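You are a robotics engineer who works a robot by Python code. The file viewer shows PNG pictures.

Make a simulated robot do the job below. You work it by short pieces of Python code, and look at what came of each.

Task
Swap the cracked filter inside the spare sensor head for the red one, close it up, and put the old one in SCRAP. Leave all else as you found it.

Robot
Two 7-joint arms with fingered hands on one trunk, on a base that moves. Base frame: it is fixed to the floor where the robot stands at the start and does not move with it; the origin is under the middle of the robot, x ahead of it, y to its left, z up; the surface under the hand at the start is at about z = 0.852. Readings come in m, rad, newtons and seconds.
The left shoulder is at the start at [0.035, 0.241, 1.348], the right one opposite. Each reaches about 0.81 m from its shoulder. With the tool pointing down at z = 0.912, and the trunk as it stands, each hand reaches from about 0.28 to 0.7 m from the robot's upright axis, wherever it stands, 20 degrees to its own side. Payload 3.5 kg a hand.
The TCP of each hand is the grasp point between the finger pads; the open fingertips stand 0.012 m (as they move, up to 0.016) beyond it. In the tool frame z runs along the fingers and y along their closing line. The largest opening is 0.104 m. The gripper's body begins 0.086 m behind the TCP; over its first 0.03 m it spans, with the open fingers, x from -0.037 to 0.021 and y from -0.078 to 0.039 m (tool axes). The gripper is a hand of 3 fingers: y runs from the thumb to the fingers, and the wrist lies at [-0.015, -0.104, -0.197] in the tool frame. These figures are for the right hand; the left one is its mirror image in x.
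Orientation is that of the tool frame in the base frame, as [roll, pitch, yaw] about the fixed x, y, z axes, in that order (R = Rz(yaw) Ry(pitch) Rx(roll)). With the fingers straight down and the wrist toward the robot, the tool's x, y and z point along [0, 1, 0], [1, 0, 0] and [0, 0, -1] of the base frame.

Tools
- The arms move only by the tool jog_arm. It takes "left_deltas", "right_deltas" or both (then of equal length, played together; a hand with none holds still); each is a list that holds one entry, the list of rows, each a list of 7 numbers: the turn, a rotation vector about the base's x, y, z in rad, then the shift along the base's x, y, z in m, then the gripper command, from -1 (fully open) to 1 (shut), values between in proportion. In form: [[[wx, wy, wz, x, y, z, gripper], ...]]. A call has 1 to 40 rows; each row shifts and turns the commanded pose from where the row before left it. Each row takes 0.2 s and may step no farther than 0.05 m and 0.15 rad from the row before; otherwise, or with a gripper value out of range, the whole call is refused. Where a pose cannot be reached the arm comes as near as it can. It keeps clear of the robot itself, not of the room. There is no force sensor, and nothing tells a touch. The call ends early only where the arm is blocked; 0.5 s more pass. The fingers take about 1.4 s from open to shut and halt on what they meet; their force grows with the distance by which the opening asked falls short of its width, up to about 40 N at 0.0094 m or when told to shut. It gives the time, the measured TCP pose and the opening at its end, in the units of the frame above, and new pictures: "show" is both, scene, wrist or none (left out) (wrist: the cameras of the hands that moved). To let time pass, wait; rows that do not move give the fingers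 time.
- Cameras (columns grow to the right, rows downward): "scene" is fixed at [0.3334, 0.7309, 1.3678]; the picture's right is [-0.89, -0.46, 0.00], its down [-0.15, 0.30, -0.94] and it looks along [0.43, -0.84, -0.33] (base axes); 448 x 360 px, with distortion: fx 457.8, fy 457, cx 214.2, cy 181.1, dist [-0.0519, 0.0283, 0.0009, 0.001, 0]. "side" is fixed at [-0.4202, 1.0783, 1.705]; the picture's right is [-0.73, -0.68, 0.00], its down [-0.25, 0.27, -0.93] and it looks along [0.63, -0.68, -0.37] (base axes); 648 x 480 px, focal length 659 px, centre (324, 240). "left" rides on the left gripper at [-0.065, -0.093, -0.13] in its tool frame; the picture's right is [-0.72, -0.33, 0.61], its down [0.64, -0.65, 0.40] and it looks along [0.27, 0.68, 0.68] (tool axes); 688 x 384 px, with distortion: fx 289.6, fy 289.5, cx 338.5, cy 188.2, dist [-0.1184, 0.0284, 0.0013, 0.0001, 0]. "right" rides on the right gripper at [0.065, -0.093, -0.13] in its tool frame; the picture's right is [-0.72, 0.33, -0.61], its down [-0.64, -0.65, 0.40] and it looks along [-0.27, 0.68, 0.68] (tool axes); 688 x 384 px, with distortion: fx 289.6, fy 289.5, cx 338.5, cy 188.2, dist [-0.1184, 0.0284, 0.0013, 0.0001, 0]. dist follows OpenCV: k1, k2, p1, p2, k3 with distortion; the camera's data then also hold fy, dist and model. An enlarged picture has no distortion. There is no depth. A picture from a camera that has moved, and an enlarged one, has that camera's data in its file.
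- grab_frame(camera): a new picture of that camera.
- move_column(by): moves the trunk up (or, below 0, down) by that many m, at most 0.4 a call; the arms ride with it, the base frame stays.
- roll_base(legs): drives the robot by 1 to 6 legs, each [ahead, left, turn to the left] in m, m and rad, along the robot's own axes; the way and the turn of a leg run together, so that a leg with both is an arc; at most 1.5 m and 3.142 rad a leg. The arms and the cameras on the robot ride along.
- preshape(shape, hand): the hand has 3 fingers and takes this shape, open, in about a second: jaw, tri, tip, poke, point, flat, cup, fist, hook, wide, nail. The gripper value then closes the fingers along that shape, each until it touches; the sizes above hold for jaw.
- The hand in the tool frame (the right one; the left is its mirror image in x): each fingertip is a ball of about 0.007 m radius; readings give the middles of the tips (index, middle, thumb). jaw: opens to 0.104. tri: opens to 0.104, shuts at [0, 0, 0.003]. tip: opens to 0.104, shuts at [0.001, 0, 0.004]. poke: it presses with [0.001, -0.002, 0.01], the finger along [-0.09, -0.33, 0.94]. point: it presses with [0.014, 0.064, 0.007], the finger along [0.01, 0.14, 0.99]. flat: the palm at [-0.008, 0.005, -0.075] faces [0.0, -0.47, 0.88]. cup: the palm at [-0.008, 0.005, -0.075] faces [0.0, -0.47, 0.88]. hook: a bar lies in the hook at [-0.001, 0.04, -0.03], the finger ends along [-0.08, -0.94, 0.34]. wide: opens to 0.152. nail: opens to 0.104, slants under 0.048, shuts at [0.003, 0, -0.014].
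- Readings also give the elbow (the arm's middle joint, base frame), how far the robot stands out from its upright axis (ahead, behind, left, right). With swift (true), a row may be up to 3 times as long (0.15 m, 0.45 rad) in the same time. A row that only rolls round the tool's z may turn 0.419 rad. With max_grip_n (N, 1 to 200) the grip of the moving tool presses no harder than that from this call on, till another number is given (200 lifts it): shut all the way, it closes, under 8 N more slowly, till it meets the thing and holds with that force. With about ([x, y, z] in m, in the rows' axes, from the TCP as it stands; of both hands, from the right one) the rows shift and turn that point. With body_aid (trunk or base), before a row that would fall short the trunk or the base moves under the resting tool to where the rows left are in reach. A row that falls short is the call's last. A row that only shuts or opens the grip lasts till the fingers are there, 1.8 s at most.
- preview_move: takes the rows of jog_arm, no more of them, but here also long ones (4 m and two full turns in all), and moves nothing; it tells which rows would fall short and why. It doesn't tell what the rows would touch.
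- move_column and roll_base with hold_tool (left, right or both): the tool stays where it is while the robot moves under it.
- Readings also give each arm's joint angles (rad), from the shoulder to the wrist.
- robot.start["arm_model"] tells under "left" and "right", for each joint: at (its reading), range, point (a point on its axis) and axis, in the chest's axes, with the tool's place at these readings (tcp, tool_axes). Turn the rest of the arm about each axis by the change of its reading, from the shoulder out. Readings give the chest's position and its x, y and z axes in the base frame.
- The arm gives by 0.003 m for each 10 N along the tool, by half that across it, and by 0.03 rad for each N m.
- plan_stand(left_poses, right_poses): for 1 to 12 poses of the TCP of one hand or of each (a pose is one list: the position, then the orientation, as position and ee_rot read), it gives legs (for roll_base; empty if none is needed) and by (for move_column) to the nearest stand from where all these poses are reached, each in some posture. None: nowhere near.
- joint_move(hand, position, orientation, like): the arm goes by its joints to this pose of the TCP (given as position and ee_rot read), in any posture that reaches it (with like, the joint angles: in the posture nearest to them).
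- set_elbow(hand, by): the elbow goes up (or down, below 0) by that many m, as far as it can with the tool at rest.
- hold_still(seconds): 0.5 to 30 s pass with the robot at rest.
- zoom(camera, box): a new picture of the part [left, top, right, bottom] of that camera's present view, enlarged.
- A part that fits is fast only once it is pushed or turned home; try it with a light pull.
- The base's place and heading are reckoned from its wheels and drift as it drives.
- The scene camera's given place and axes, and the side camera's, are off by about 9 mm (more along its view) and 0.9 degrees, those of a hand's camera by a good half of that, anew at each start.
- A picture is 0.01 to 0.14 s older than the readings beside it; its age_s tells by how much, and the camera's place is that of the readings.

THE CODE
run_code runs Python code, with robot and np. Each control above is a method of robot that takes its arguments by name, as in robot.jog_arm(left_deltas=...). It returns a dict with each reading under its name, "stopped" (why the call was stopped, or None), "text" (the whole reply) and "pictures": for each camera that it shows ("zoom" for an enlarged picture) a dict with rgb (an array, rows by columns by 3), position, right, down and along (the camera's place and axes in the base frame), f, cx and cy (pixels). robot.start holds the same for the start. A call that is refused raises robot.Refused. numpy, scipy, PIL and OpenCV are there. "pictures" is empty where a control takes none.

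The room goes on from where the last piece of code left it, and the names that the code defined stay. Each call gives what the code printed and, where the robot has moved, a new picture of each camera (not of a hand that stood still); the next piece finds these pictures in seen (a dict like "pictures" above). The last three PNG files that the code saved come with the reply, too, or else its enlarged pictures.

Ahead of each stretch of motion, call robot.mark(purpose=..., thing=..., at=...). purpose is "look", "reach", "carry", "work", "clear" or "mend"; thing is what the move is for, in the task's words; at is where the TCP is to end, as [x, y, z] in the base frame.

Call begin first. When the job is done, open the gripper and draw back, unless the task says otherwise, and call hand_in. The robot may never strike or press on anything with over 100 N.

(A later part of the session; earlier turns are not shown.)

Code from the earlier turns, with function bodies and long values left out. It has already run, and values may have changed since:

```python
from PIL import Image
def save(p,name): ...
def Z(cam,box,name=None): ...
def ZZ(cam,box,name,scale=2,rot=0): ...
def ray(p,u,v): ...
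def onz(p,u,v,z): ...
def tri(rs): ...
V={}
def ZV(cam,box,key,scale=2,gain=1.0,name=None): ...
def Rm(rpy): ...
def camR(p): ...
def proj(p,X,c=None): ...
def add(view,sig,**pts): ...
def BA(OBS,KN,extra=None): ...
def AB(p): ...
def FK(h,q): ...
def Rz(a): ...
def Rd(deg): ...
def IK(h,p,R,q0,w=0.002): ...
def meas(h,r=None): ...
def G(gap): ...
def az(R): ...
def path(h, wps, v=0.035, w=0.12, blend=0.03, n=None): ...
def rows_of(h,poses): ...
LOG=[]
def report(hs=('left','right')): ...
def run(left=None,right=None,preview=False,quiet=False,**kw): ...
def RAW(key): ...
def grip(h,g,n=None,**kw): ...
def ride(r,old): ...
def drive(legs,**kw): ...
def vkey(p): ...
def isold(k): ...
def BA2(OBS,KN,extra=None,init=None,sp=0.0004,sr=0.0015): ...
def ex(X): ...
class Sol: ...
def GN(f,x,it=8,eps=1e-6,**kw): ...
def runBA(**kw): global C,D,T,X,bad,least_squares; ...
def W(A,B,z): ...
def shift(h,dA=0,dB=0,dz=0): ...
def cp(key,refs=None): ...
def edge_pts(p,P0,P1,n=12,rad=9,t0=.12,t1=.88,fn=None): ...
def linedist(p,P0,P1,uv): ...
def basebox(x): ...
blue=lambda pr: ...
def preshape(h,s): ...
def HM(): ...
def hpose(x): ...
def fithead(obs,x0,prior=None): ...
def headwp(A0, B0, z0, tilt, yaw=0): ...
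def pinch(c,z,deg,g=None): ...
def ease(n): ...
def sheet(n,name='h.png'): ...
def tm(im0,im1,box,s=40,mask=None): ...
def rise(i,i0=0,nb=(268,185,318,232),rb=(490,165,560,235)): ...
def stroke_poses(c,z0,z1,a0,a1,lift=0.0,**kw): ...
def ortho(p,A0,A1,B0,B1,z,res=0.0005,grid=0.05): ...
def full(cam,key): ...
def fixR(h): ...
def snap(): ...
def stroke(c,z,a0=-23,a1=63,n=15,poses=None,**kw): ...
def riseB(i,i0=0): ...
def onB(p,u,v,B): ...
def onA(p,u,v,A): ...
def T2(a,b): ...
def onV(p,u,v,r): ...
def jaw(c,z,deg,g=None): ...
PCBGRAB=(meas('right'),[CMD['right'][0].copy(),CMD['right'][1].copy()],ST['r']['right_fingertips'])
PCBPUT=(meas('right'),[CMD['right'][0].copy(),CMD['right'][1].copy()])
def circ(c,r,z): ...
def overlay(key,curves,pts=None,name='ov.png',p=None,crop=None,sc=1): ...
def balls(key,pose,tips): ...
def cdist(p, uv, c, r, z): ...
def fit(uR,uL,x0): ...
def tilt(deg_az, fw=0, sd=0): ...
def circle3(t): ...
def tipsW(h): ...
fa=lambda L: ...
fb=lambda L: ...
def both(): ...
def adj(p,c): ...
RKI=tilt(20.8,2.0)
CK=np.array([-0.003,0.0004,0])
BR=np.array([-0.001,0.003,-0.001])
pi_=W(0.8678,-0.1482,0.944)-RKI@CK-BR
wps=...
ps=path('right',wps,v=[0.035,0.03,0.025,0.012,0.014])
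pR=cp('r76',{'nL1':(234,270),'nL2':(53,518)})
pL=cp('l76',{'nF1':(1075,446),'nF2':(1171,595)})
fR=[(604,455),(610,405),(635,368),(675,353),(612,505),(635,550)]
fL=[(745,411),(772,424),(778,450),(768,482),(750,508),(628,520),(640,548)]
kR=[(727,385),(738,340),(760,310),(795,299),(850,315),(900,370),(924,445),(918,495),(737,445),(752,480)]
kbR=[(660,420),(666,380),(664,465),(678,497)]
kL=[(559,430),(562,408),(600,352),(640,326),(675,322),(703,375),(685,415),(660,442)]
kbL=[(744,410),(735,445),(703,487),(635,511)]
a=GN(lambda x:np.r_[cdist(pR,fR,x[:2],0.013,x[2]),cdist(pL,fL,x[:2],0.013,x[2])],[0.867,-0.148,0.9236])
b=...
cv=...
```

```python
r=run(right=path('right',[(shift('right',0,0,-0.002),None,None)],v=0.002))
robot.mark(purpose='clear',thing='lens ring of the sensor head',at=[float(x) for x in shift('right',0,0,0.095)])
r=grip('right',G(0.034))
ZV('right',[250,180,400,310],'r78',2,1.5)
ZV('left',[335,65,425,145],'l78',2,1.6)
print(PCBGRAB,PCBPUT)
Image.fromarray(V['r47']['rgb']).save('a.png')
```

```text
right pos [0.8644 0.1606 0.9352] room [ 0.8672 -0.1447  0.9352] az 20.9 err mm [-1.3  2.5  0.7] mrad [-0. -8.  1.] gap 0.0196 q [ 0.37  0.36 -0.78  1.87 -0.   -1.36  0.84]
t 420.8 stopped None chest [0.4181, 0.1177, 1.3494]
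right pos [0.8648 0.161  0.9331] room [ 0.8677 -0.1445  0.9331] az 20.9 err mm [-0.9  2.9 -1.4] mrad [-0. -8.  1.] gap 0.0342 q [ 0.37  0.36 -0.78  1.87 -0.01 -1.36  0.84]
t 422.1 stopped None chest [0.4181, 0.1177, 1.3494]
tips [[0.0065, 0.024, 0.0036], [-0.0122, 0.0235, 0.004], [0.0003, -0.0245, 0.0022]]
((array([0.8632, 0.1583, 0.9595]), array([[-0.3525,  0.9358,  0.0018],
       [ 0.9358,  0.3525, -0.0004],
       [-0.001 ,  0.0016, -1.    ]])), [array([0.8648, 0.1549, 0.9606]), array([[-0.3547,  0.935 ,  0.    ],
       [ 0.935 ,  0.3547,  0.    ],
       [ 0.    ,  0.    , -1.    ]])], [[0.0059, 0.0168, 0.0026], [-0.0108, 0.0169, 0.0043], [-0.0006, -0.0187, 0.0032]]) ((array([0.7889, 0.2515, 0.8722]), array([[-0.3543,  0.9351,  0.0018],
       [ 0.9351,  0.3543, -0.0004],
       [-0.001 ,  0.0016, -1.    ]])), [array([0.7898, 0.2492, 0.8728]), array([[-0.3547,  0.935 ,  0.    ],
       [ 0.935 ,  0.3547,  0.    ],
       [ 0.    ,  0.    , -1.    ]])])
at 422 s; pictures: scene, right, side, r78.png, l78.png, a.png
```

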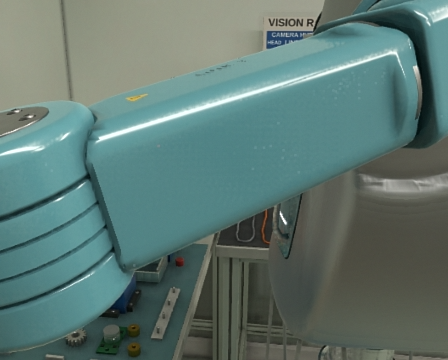

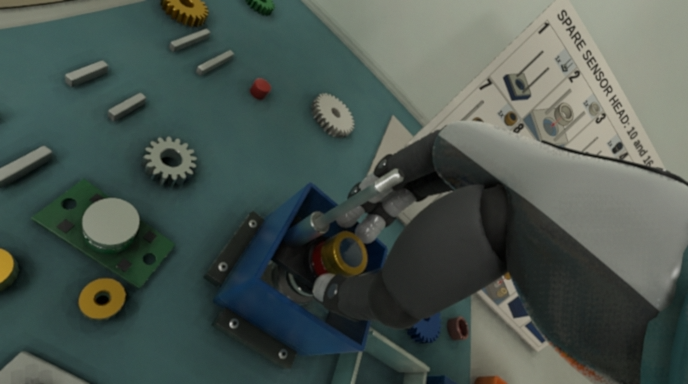

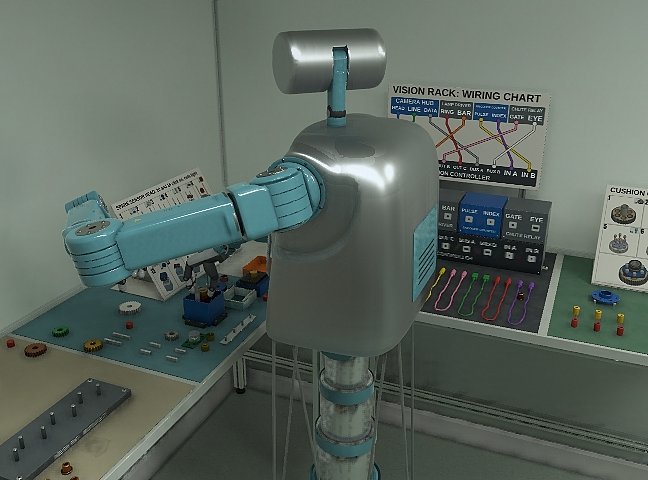

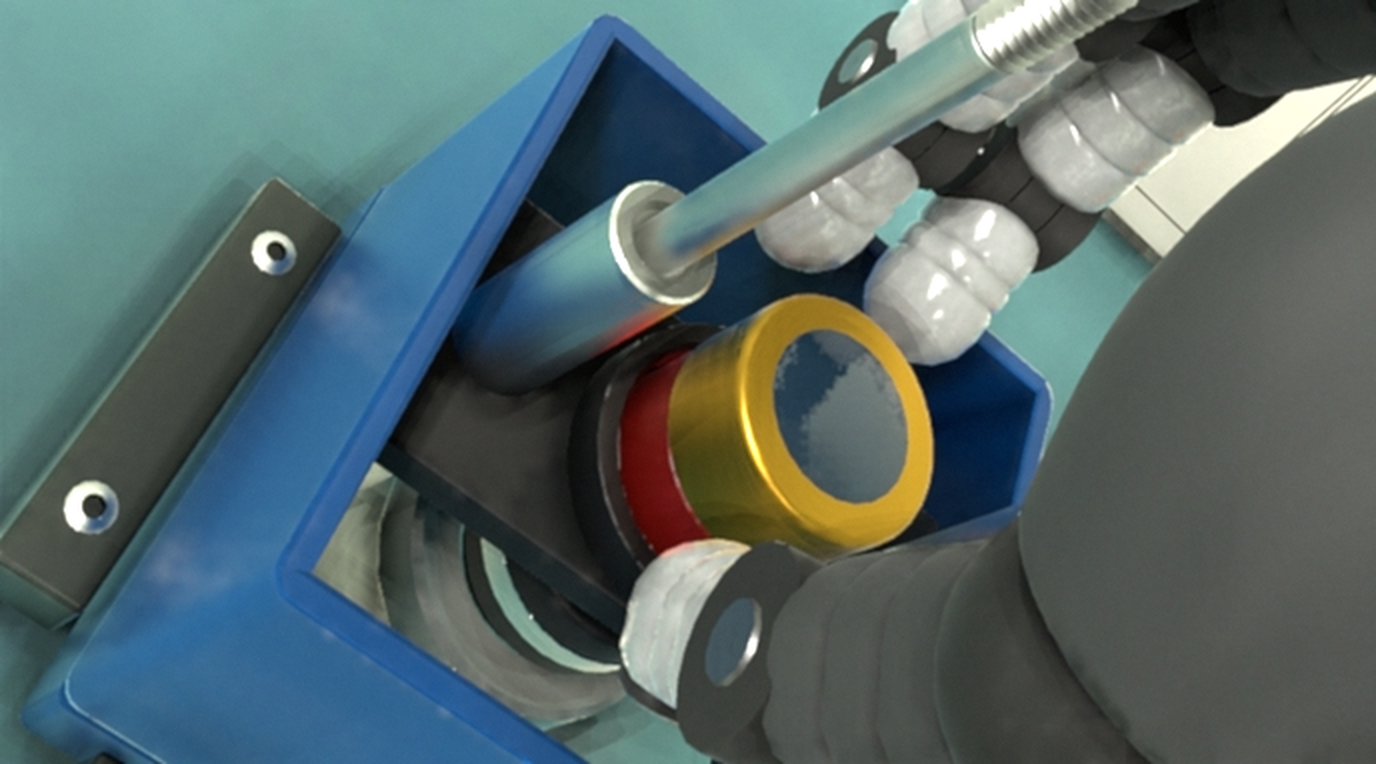

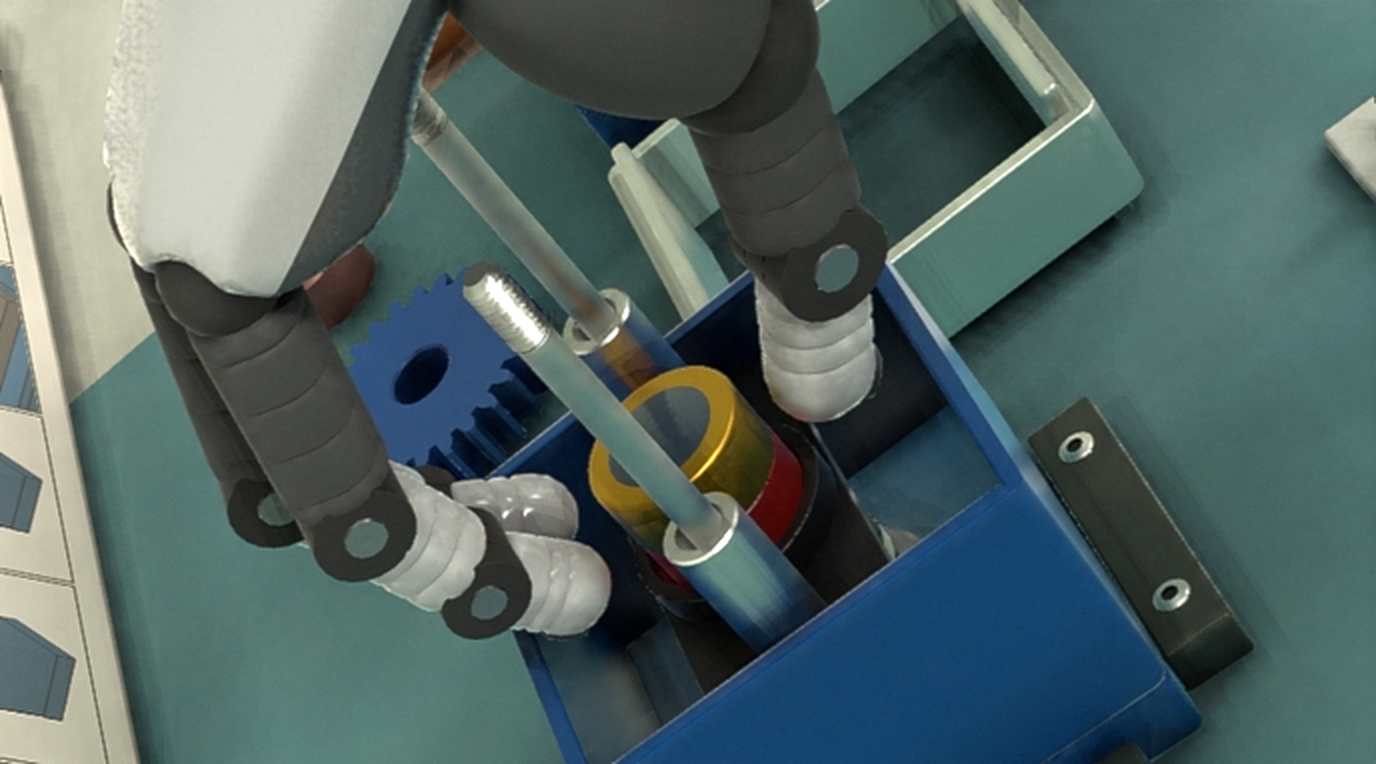

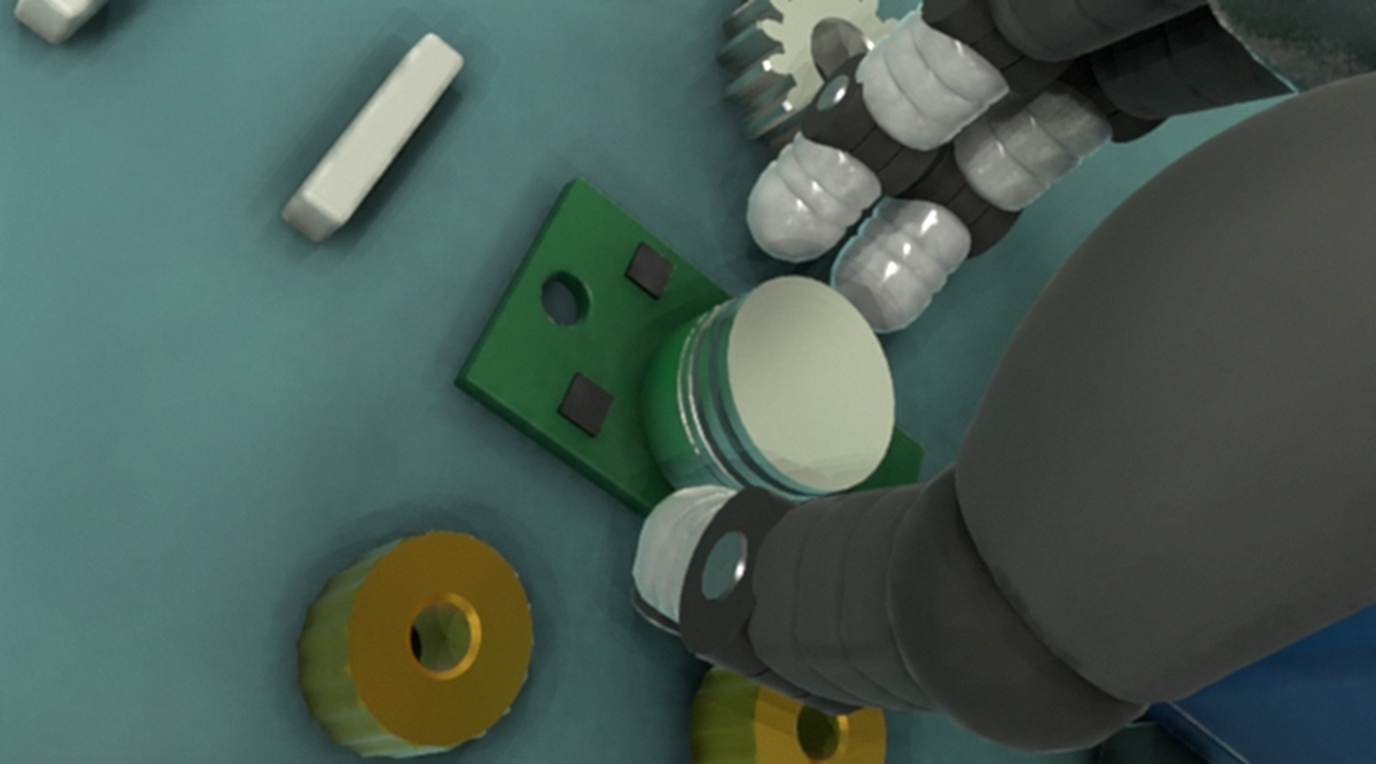

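```python
pp_,Rp_=PCBPUT[1]
robot.mark(purpose='reach',thing='circuit board of the sensor head',at=[float(x) for x in pp_])
wps=[(shift('right',0,0,0.03),None,None),(shift('right',0,0,0.09),Rp_,None),(W(0.84,-0.075,1.022),None,G(0.036)),(pp_+[0,0,0.08],None,None),(pp_+[0,0,0.018],None,None)]
ps=path('right',wps,v=[0.015,0.025,0.03,0.03,0.022])
print(np.array([AB(p[0]) for p in ps]).round(3))
r=run(right=ps)
ZV('right',[240,170,420,320],'r79',2,1.4)
ZV('left',[335,65,425,145],'l79',2,1.6)
```

```text
[[ 0.868 -0.148  0.939]
 [ 0.868 -0.148  0.951]
 [ 0.868 -0.148  0.968]
 [ 0.868 -0.148  0.989]
 [ 0.867 -0.147  1.011]
 [ 0.862 -0.134  1.023]
 [ 0.853 -0.109  1.023]
 [ 0.844 -0.084  1.02 ]
 [ 0.837 -0.066  1.005]
 [ 0.833 -0.052  0.981]
 [ 0.829 -0.04   0.958]
 [ 0.827 -0.036  0.936]
 [ 0.827 -0.036  0.915]
 [ 0.827 -0.036  0.898]
 [ 0.827 -0.036  0.891]]
right pos [0.789  0.2502 0.8907] room [ 0.827  -0.0347  0.8907] az 20.9 err mm [-0.8  1.  -0.1] mrad [-5. -1.  2.] gap 0.0365 q [ 0.39  0.11 -1.01  1.64 -0.2  -1.39  1.02]
t 425.4 stopped None chest [0.4181, 0.1178, 1.3494]
at 425 s; pictures: scene, right, side, r79.png, l79.png
```

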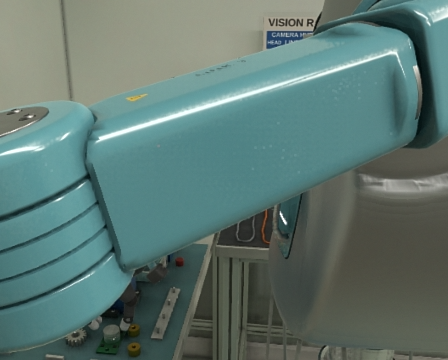

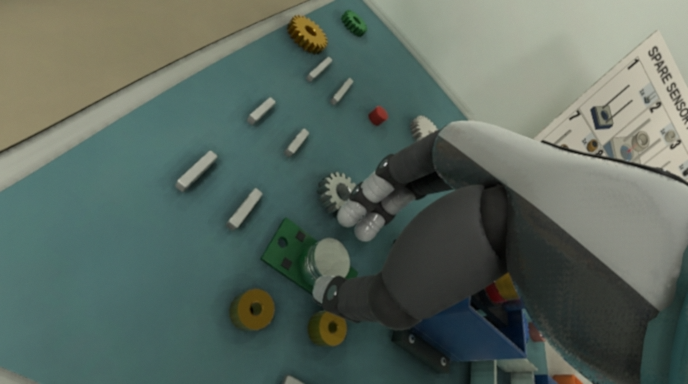

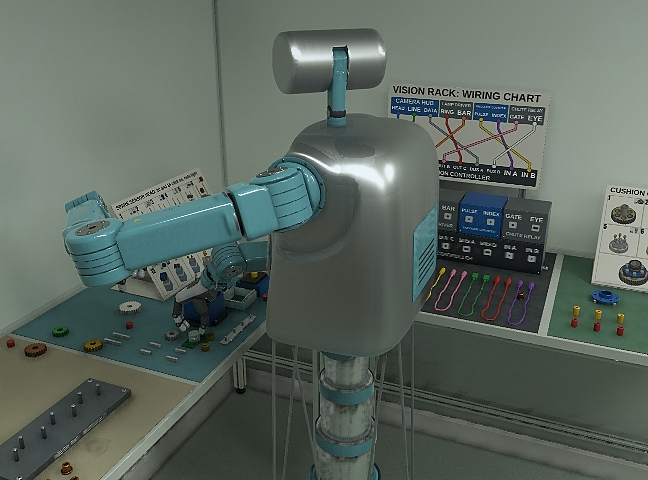

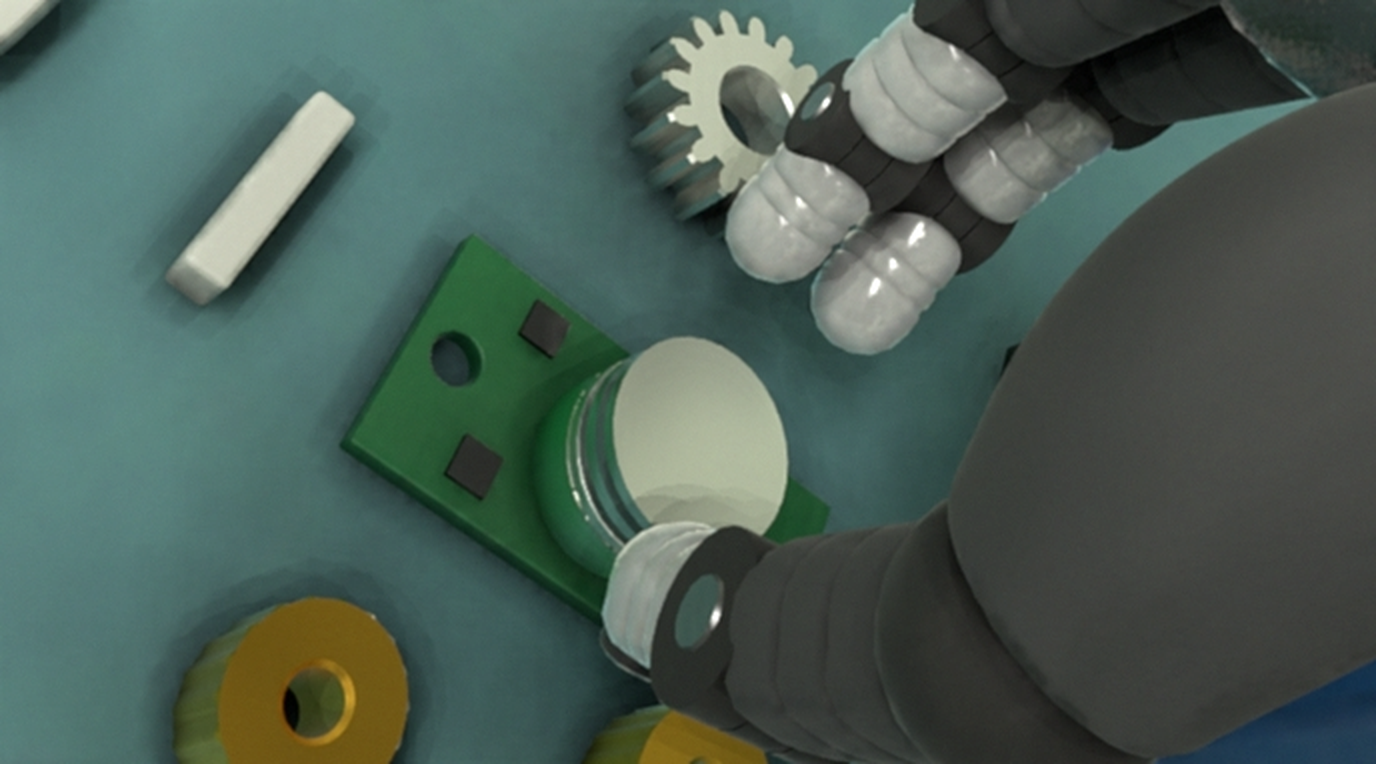

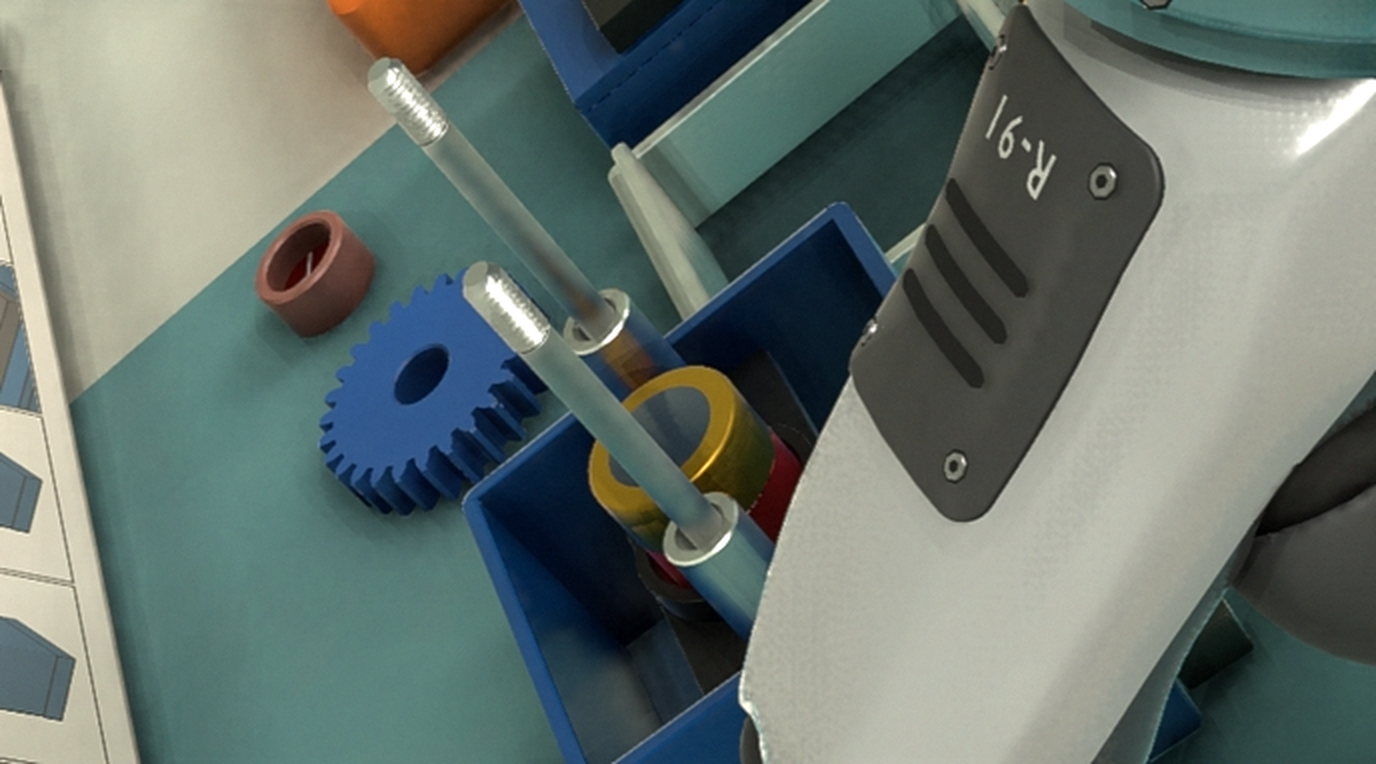

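```python
pg=pp_+W(0,0.0005,0)
ps=path('right',[(pg,None,G(0.034))],v=0.007)
r=run(right=ps+[(pg,Rp_,1.0)],max_grip_n=10)
print(tipsW('right'),circle3(tipsW('right')))
print(V['r43']['f'],V['r43']['cx'],V['r43']['cy'],V['r44']['f'],V['r45']['f'],V['r45']['cx'],V['r45']['cy'])
ZV('right',[240,170,420,320],'r80',2,1.4); print(V['r80']['f'],V['r80']['cx'],V['r80']['cy'])
Image.fromarray(V['r45']['rgb']).save('a.png');Image.fromarray(V['l45']['rgb']).save('b.png')
```

```text
right pos [0.789  0.2515 0.8727] room [ 0.8274 -0.0335  0.8727] az 20.9 err mm [-0.6  1.9 -0.1] mrad [-4. -1.  2.] gap 0.022 q [ 0.39  0.12 -1.03  1.58 -0.2  -1.33  1.06]
t 427.8 stopped None chest [0.4181, 0.1177, 1.3493]
[[ 0.8435 -0.027   0.8695]
 [ 0.8438 -0.0443  0.8689]
 [ 0.8085 -0.0337  0.8692]] (array([ 0.8271, -0.0359]), np.float64(0.0187))
1328.6 754.0 85.2 1328.6 1160.6 854.6 75.2
1426.2 732.0 91.0
at 429 s; pictures: scene, right, side, r80.png, a.png, b.png
```

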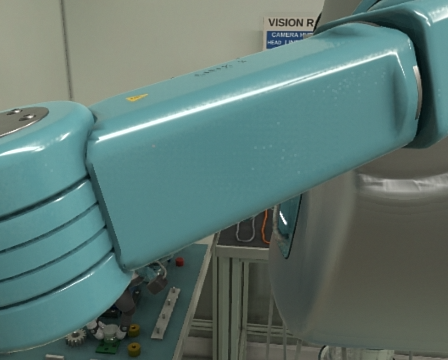

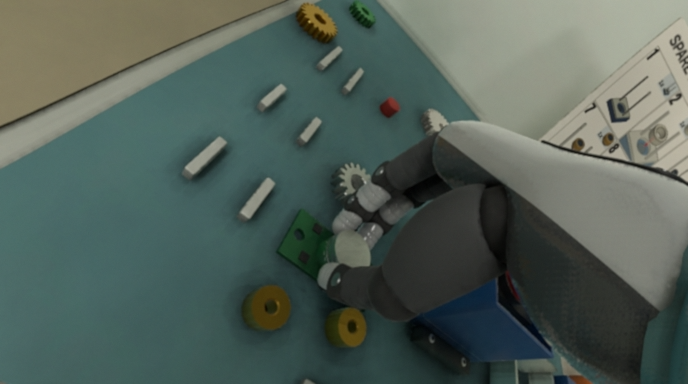

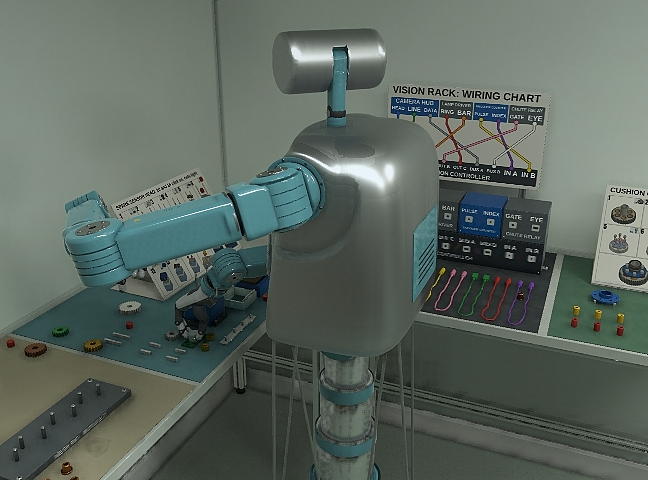

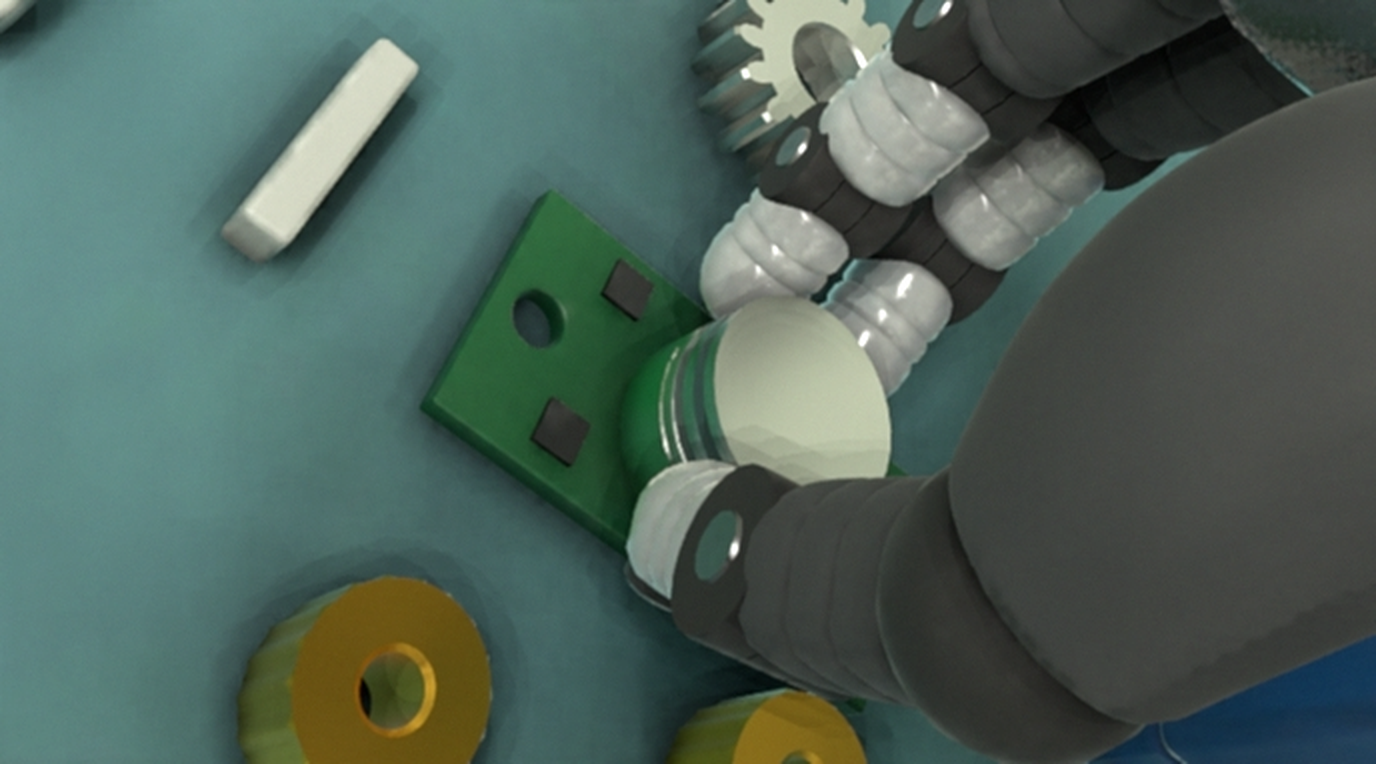

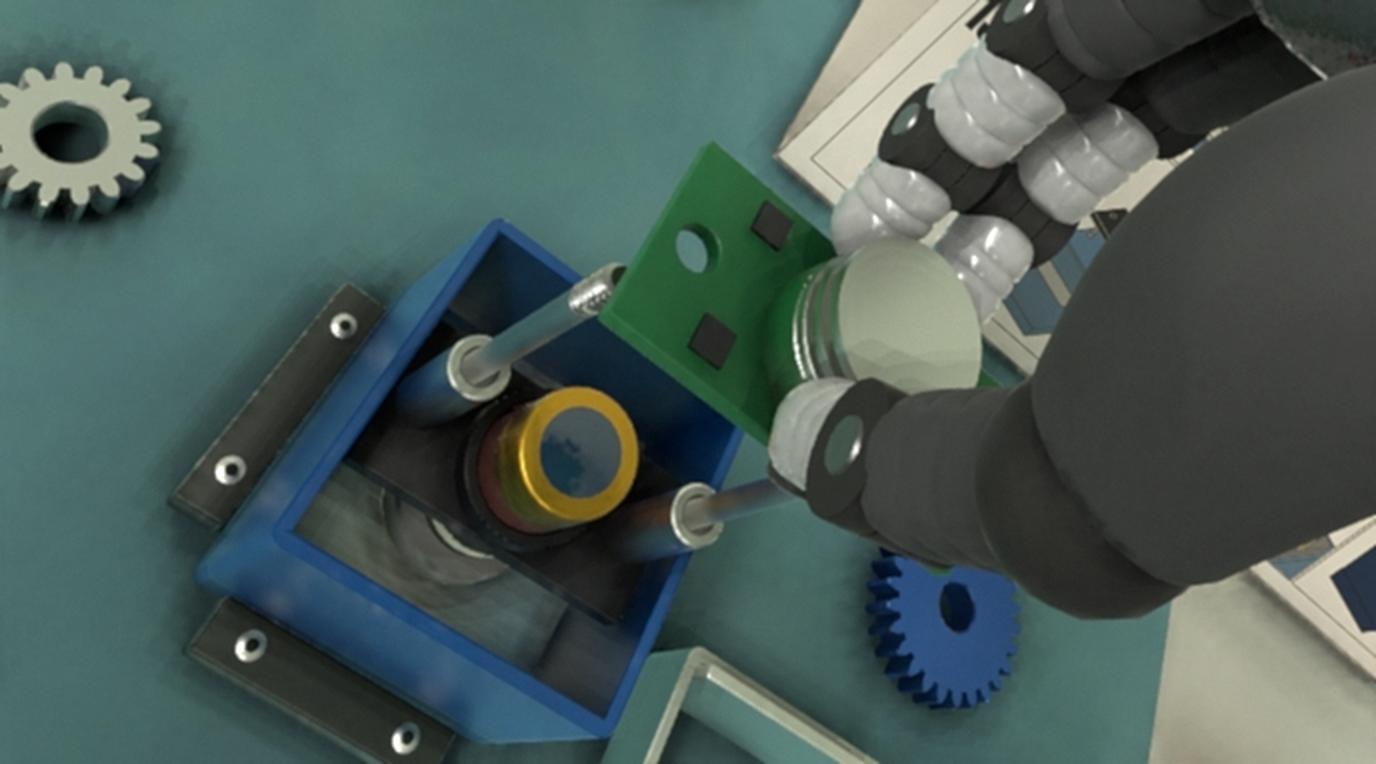

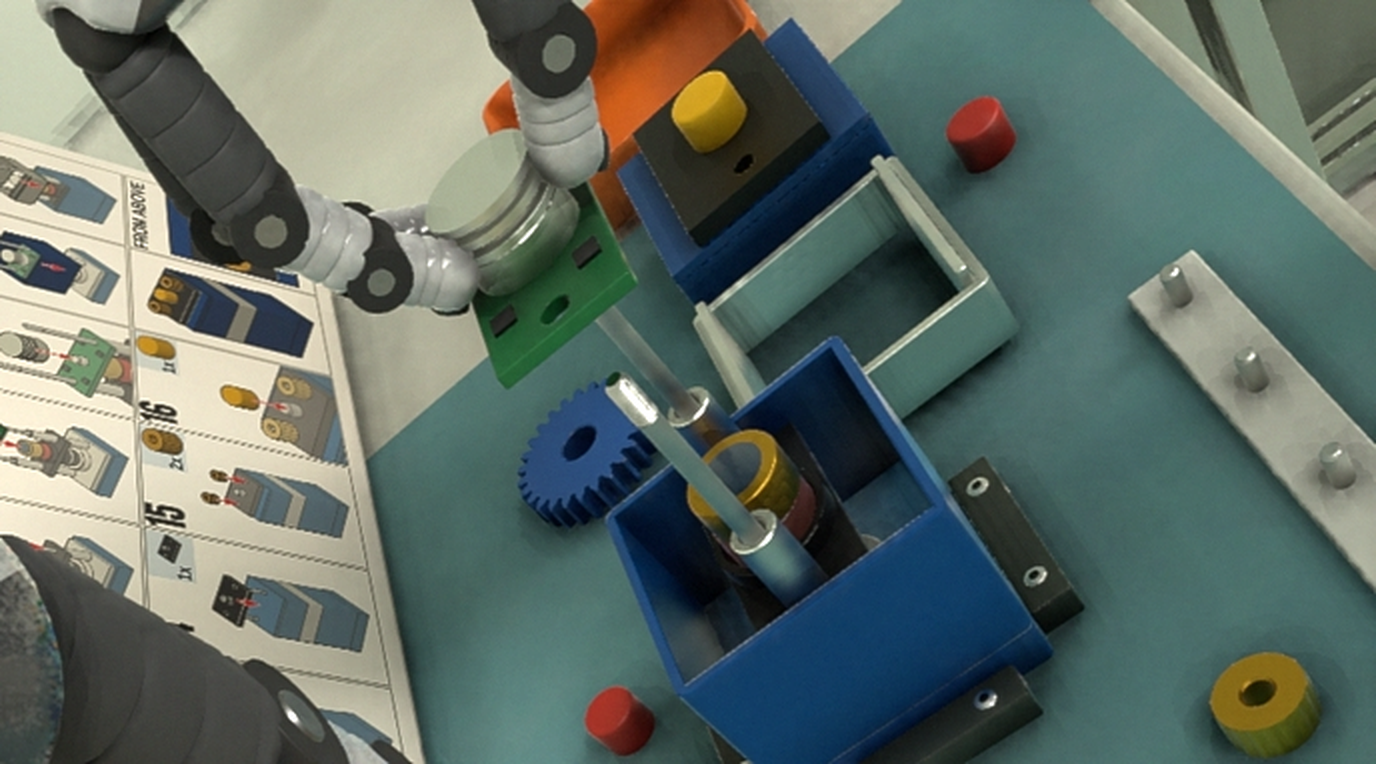

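```python
p=cp('r80'); P,R=meas('right'); zt=0.8562
pts={'c1':(551,190),'c2':(432,401),'hole':(540,318),'k1':(629,289),'k2':(561,430)}
Q={k:onz(p,*uv,zt+(0.001 if k[0]=='k' else 0)) for k,uv in pts.items()}
for k in Q: print(k,AB(Q[k]).round(4),(R.T@(Q[k]-P)).round(4))
d=Q['c1']-Q['c2']; print('yaw',np.degrees(np.arctan2(d[1],d[0])),np.linalg.norm(d))
e=onz(p,600,532,zt)-Q['c2']; print('yaw long',np.degrees(np.arctan2(e[1],e[0]))+90)
top=[(716,370),(722,325),(745,301),(780,295),(825,310),(868,355),(890,420),(885,475),(722,430)]
s=GN(lambda x:cdist(p,top,x[:2],x[2],0.8762),[0.827,-0.036,0.013]); print(s.x.round(4),s.fun.round(0),(R.T@(W(*s.x[:2],0.8762)-P)).round(4))
# the same features when the board was lifted off (r45)
p45=cp('r45'); 
r_=min(LOG,key=lambda l:np.linalg.norm(np.array(l['right_position'])+Rm(l['right_ee_rot'])@[0.065,-0.093,-0.13]-V['r45']['position'])); P5,R5=meas('right',r_); print(AB(P5),az(R5))
Q5={k:onz(p45,*uv,P5[2]-(P[2]-zt)) for k,uv in {'c1':(713,142),'c2':(609,313),'hole':(698,248)}.items()}
for k in Q5: print(k,AB(Q5[k]).round(4),(R5.T@(Q5[k]-P5)).round(4))
d=Q5['c1']-Q5['c2']; print('yaw',np.degrees(np.arctan2(d[1],d[0])))
```

```text
c1 [ 0.8426 -0.0018  0.8562] [0.0315 0.0157 0.0164]
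c2 [ 0.8096 -0.0026  0.8562] [ 0.0313 -0.0174  0.0164]
hole [ 0.8268 -0.0089  0.8562] [ 0.0247 -0.0003  0.0164]
k1 [ 0.8377 -0.017   0.8572] [0.0164 0.0105 0.0154]
k2 [ 0.816  -0.0175  0.8572] [ 0.0163 -0.0112  0.0154]
yaw 21.287635680164353 0.03303587697433346
yaw long 19.20680174329989
[ 0.827  -0.0358  0.0134] [-2.  5.  4. -1. -2. -0.  0.  1. -1.] [-0.0023 -0.0005 -0.0035]
[ 0.8658 -0.1483  1.0315] 20.63824149215283
c1 [ 0.8866 -0.1166  1.015 ] [0.0315 0.0211 0.0165]
c2 [ 0.8516 -0.1164  1.015 ] [ 0.032  -0.0139  0.0164]
hole [ 0.8692 -0.1231  1.015 ] [0.0251 0.0036 0.0165]
yaw 19.819934124386574
at 429 s; pictures: none, as the robot has not moved
```

```python
pL=cp('l78',{'nF1':(1075,446),'nF2':(1171,595)})
print('rod tops',AB(onz(pL,481,278,0.998)),AB(onz(pL,384,71,0.998)))
CP_=np.array([-0.0023,-0.0005,0]); RP=Rd(20.3)
ph=W(0.8668,-0.1478,1.024)-RP@CP_-np.array([-0.001,0.0026,-0.0008])
robot.mark(purpose='carry',thing='circuit board of the sensor head',at=[float(x) for x in W(0.866,-0.146,0.96)])
wps=[(shift('right',0,0,0.05),None,None),(W(0.83,-0.05,1.03),RP,None),(W(0.85,-0.10,1.042),None,None),(ph+[0,0,0.012],None,None),(ph,None,None)]
ps=path('right',wps,v=[0.02,0.03,0.03,0.025,0.008])
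print(np.array([AB(p[0]) for p in ps]).round(3))
r=run(right=ps)
ZV('right',[220,170,400,320],'r81',2,1.5)
ZV('left',[315,40,425,140],'l81',2,1.6)
```

```text
l78 refit [ 0.0002 -0.0002 -0.     -0.0001 -0.      0.    ] 0.3
rod tops [ 0.8663 -0.1198  0.998 ] [ 0.8676 -0.1748  0.998 ]
[[ 0.827 -0.035  0.879]
 [ 0.827 -0.035  0.895]
 [ 0.827 -0.036  0.914]
 [ 0.828 -0.038  0.937]
 [ 0.828 -0.041  0.964]
 [ 0.829 -0.045  0.992]
 [ 0.83  -0.05   1.018]
 [ 0.836 -0.066  1.033]
 [ 0.846 -0.091  1.039]
 [ 0.855 -0.114  1.04 ]
 [ 0.863 -0.135  1.038]
 [ 0.867 -0.147  1.033]
 [ 0.867 -0.148  1.027]
 [ 0.867 -0.148  1.025]]
right pos [0.8664 0.1594 1.023 ] room [ 0.8687 -0.1465  1.023 ] az 20.2 err mm [ 0.7  2.1 -1.8] mrad [-3. -4. -1.] gap 0.02 q [ 0.54  0.37 -0.76  2.04  0.16 -1.67  0.82]
t 431.8 stopped None chest [0.4182, 0.1178, 1.3489]
at 432 s; pictures: scene, right, side, r81.png, l81.png
```

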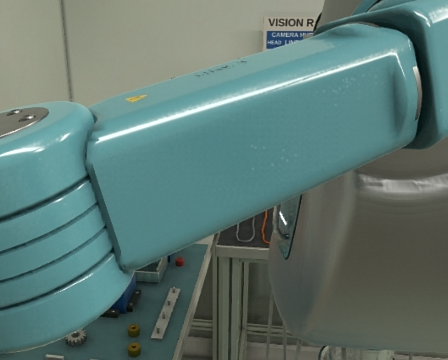

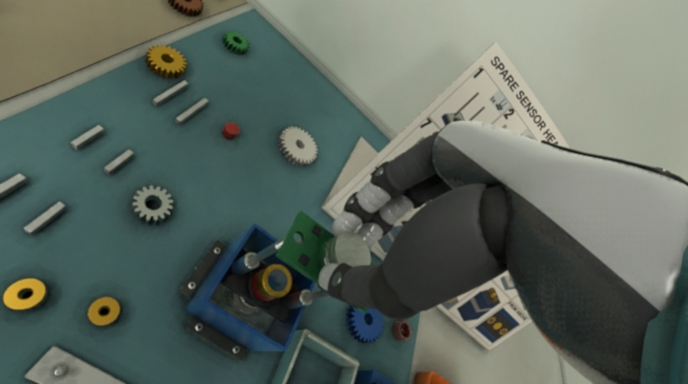

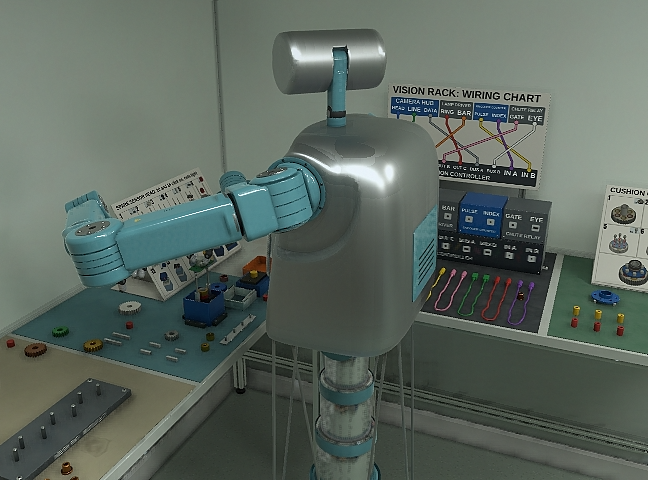

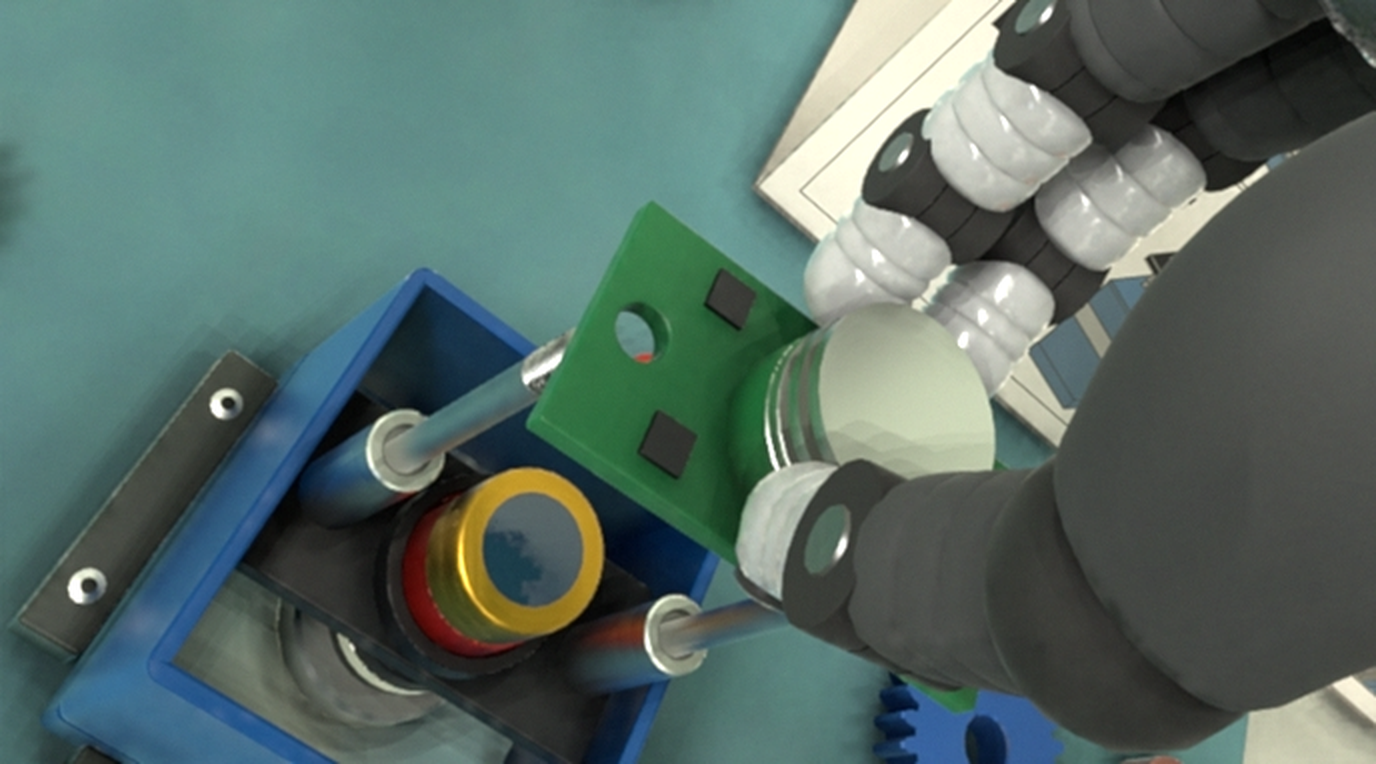

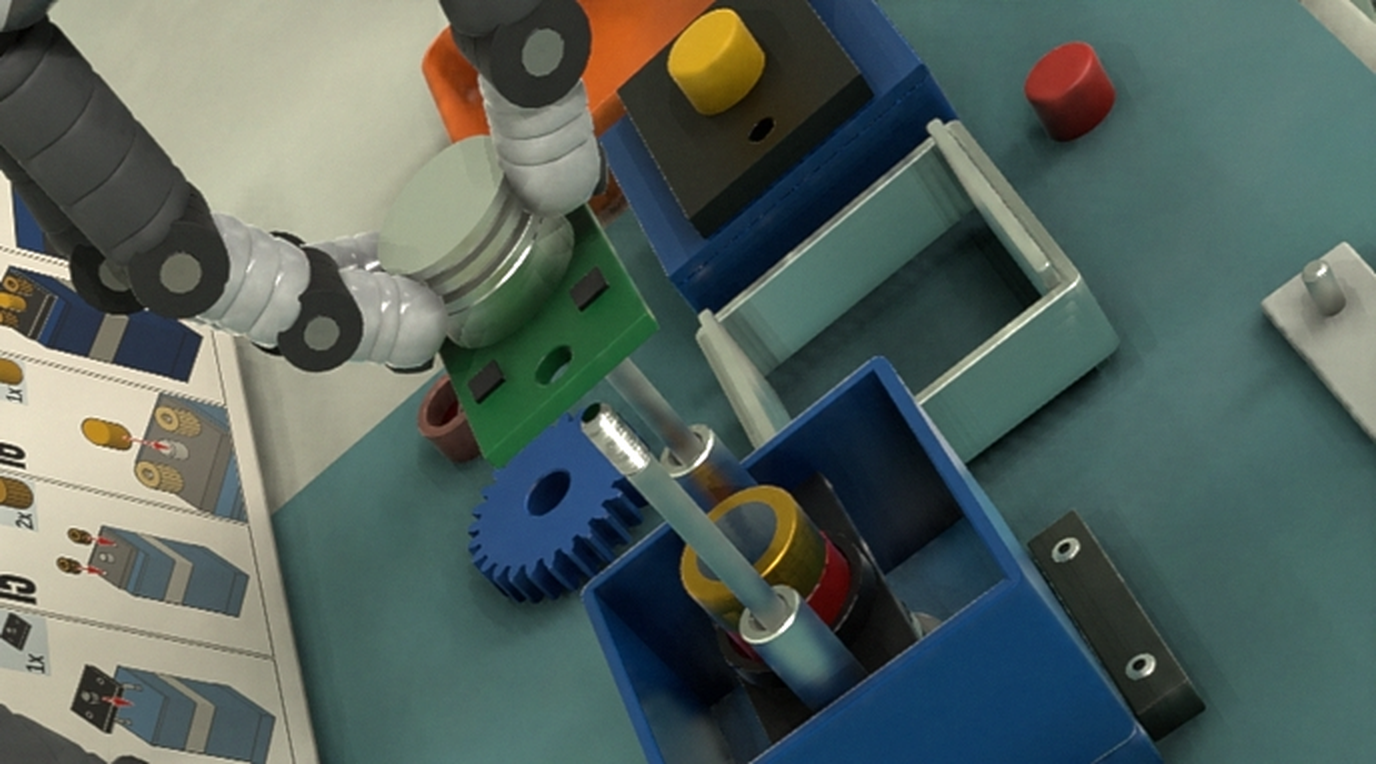

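```python
pR=cp('r81',{'nL1':(226,403),'nL2':(86,586)}); pL=cp('l81',{'nF1':(1066,549),'nF2':(1140,666)})
print('hole',T2((642,332),(553,364)))
print('c1',T2((652,201),(487,454)),'c2',T2((537,418),(650,311)))
print('k1',T2((731,298),(486,380)),'k2',T2((668,443),(589,287)))
print('sink',T2((905,400),(441,205)))
print('spA',T2((405,450),(771,615)),'spB',T2((674,636),(688,450)))
print('rodA top L',AB(onz(pL,591,412,0.998)))
def rayz(p,uv,zs): return [AB(onz(p,*uv,z)).round(4) for z in zs]
print(rayz(pR,(535,368),[0.988,0.99,0.992]), rayz(pR,(420,438),[0.944,0.946,0.948]), rayz(pR,(765,614),[0.96,0.965,0.97]))
NA2=np.array([0.8665,-0.1200]); NB2=np.array([0.8672,-0.1748])
ln=lambda c,z0,z1:np.array([W(*c,z) for z in np.linspace(z0,z1,300)])
cv=[(ln(NA2,0.94,1.008),'red'),(ln(NB2,0.94,1.008),'red'),(circ(NA2,0.0025,0.998),'red'),(circ(NA2,0.00385,1.0075),'yellow')]
overlay('r81',cv,name='ovr.png',crop=(340,180,880,720),sc=2,p=pR); overlay('l81',cv,name='ovl.png',crop=(440,250,840,650),sc=2,p=pL)
```

```text
r81 refit [-0.0001  0.0002 -0.0001  0.0001  0.0001  0.0001] 0.3
l81 refit [ 0.0001 -0.0003 -0.0001 -0.0001 -0.      0.    ] 0.2
hole (array([ 0.8664, -0.1228,  1.0087]), np.float64(0.15))
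c1 (array([ 0.8825, -0.1155,  1.0085]), np.float64(0.1)) c2 (array([ 0.8489, -0.1166,  1.0089]), np.float64(0.01))
k1 (array([ 0.8778, -0.1308,  1.0095]), np.float64(0.02)) k2 (array([ 0.8558, -0.1317,  1.0098]), np.float64(0.03))
sink (array([ 0.8678, -0.1485,  1.0288]), np.float64(0.23))
spA (array([ 0.8672, -0.1209,  0.9403]), np.float64(0.08)) spB (array([ 0.8681, -0.1757,  0.9403]), np.float64(0.07))
rodA top L [ 0.8669 -0.1216  0.998 ]
[array([ 0.8652, -0.1191,  0.988 ]), array([ 0.8641, -0.1185,  0.99  ]), array([ 0.863, -0.118,  0.992])] [array([ 0.8686, -0.121 ,  0.944 ]), array([ 0.8677, -0.1206,  0.946 ]), array([ 0.8668, -0.1201,  0.948 ])] [array([ 0.8707, -0.1793,  0.96  ]), array([ 0.8682, -0.1766,  0.965 ]), array([ 0.8657, -0.1738,  0.97  ])]
at 432 s; pictures: ovr.png, ovl.png
```

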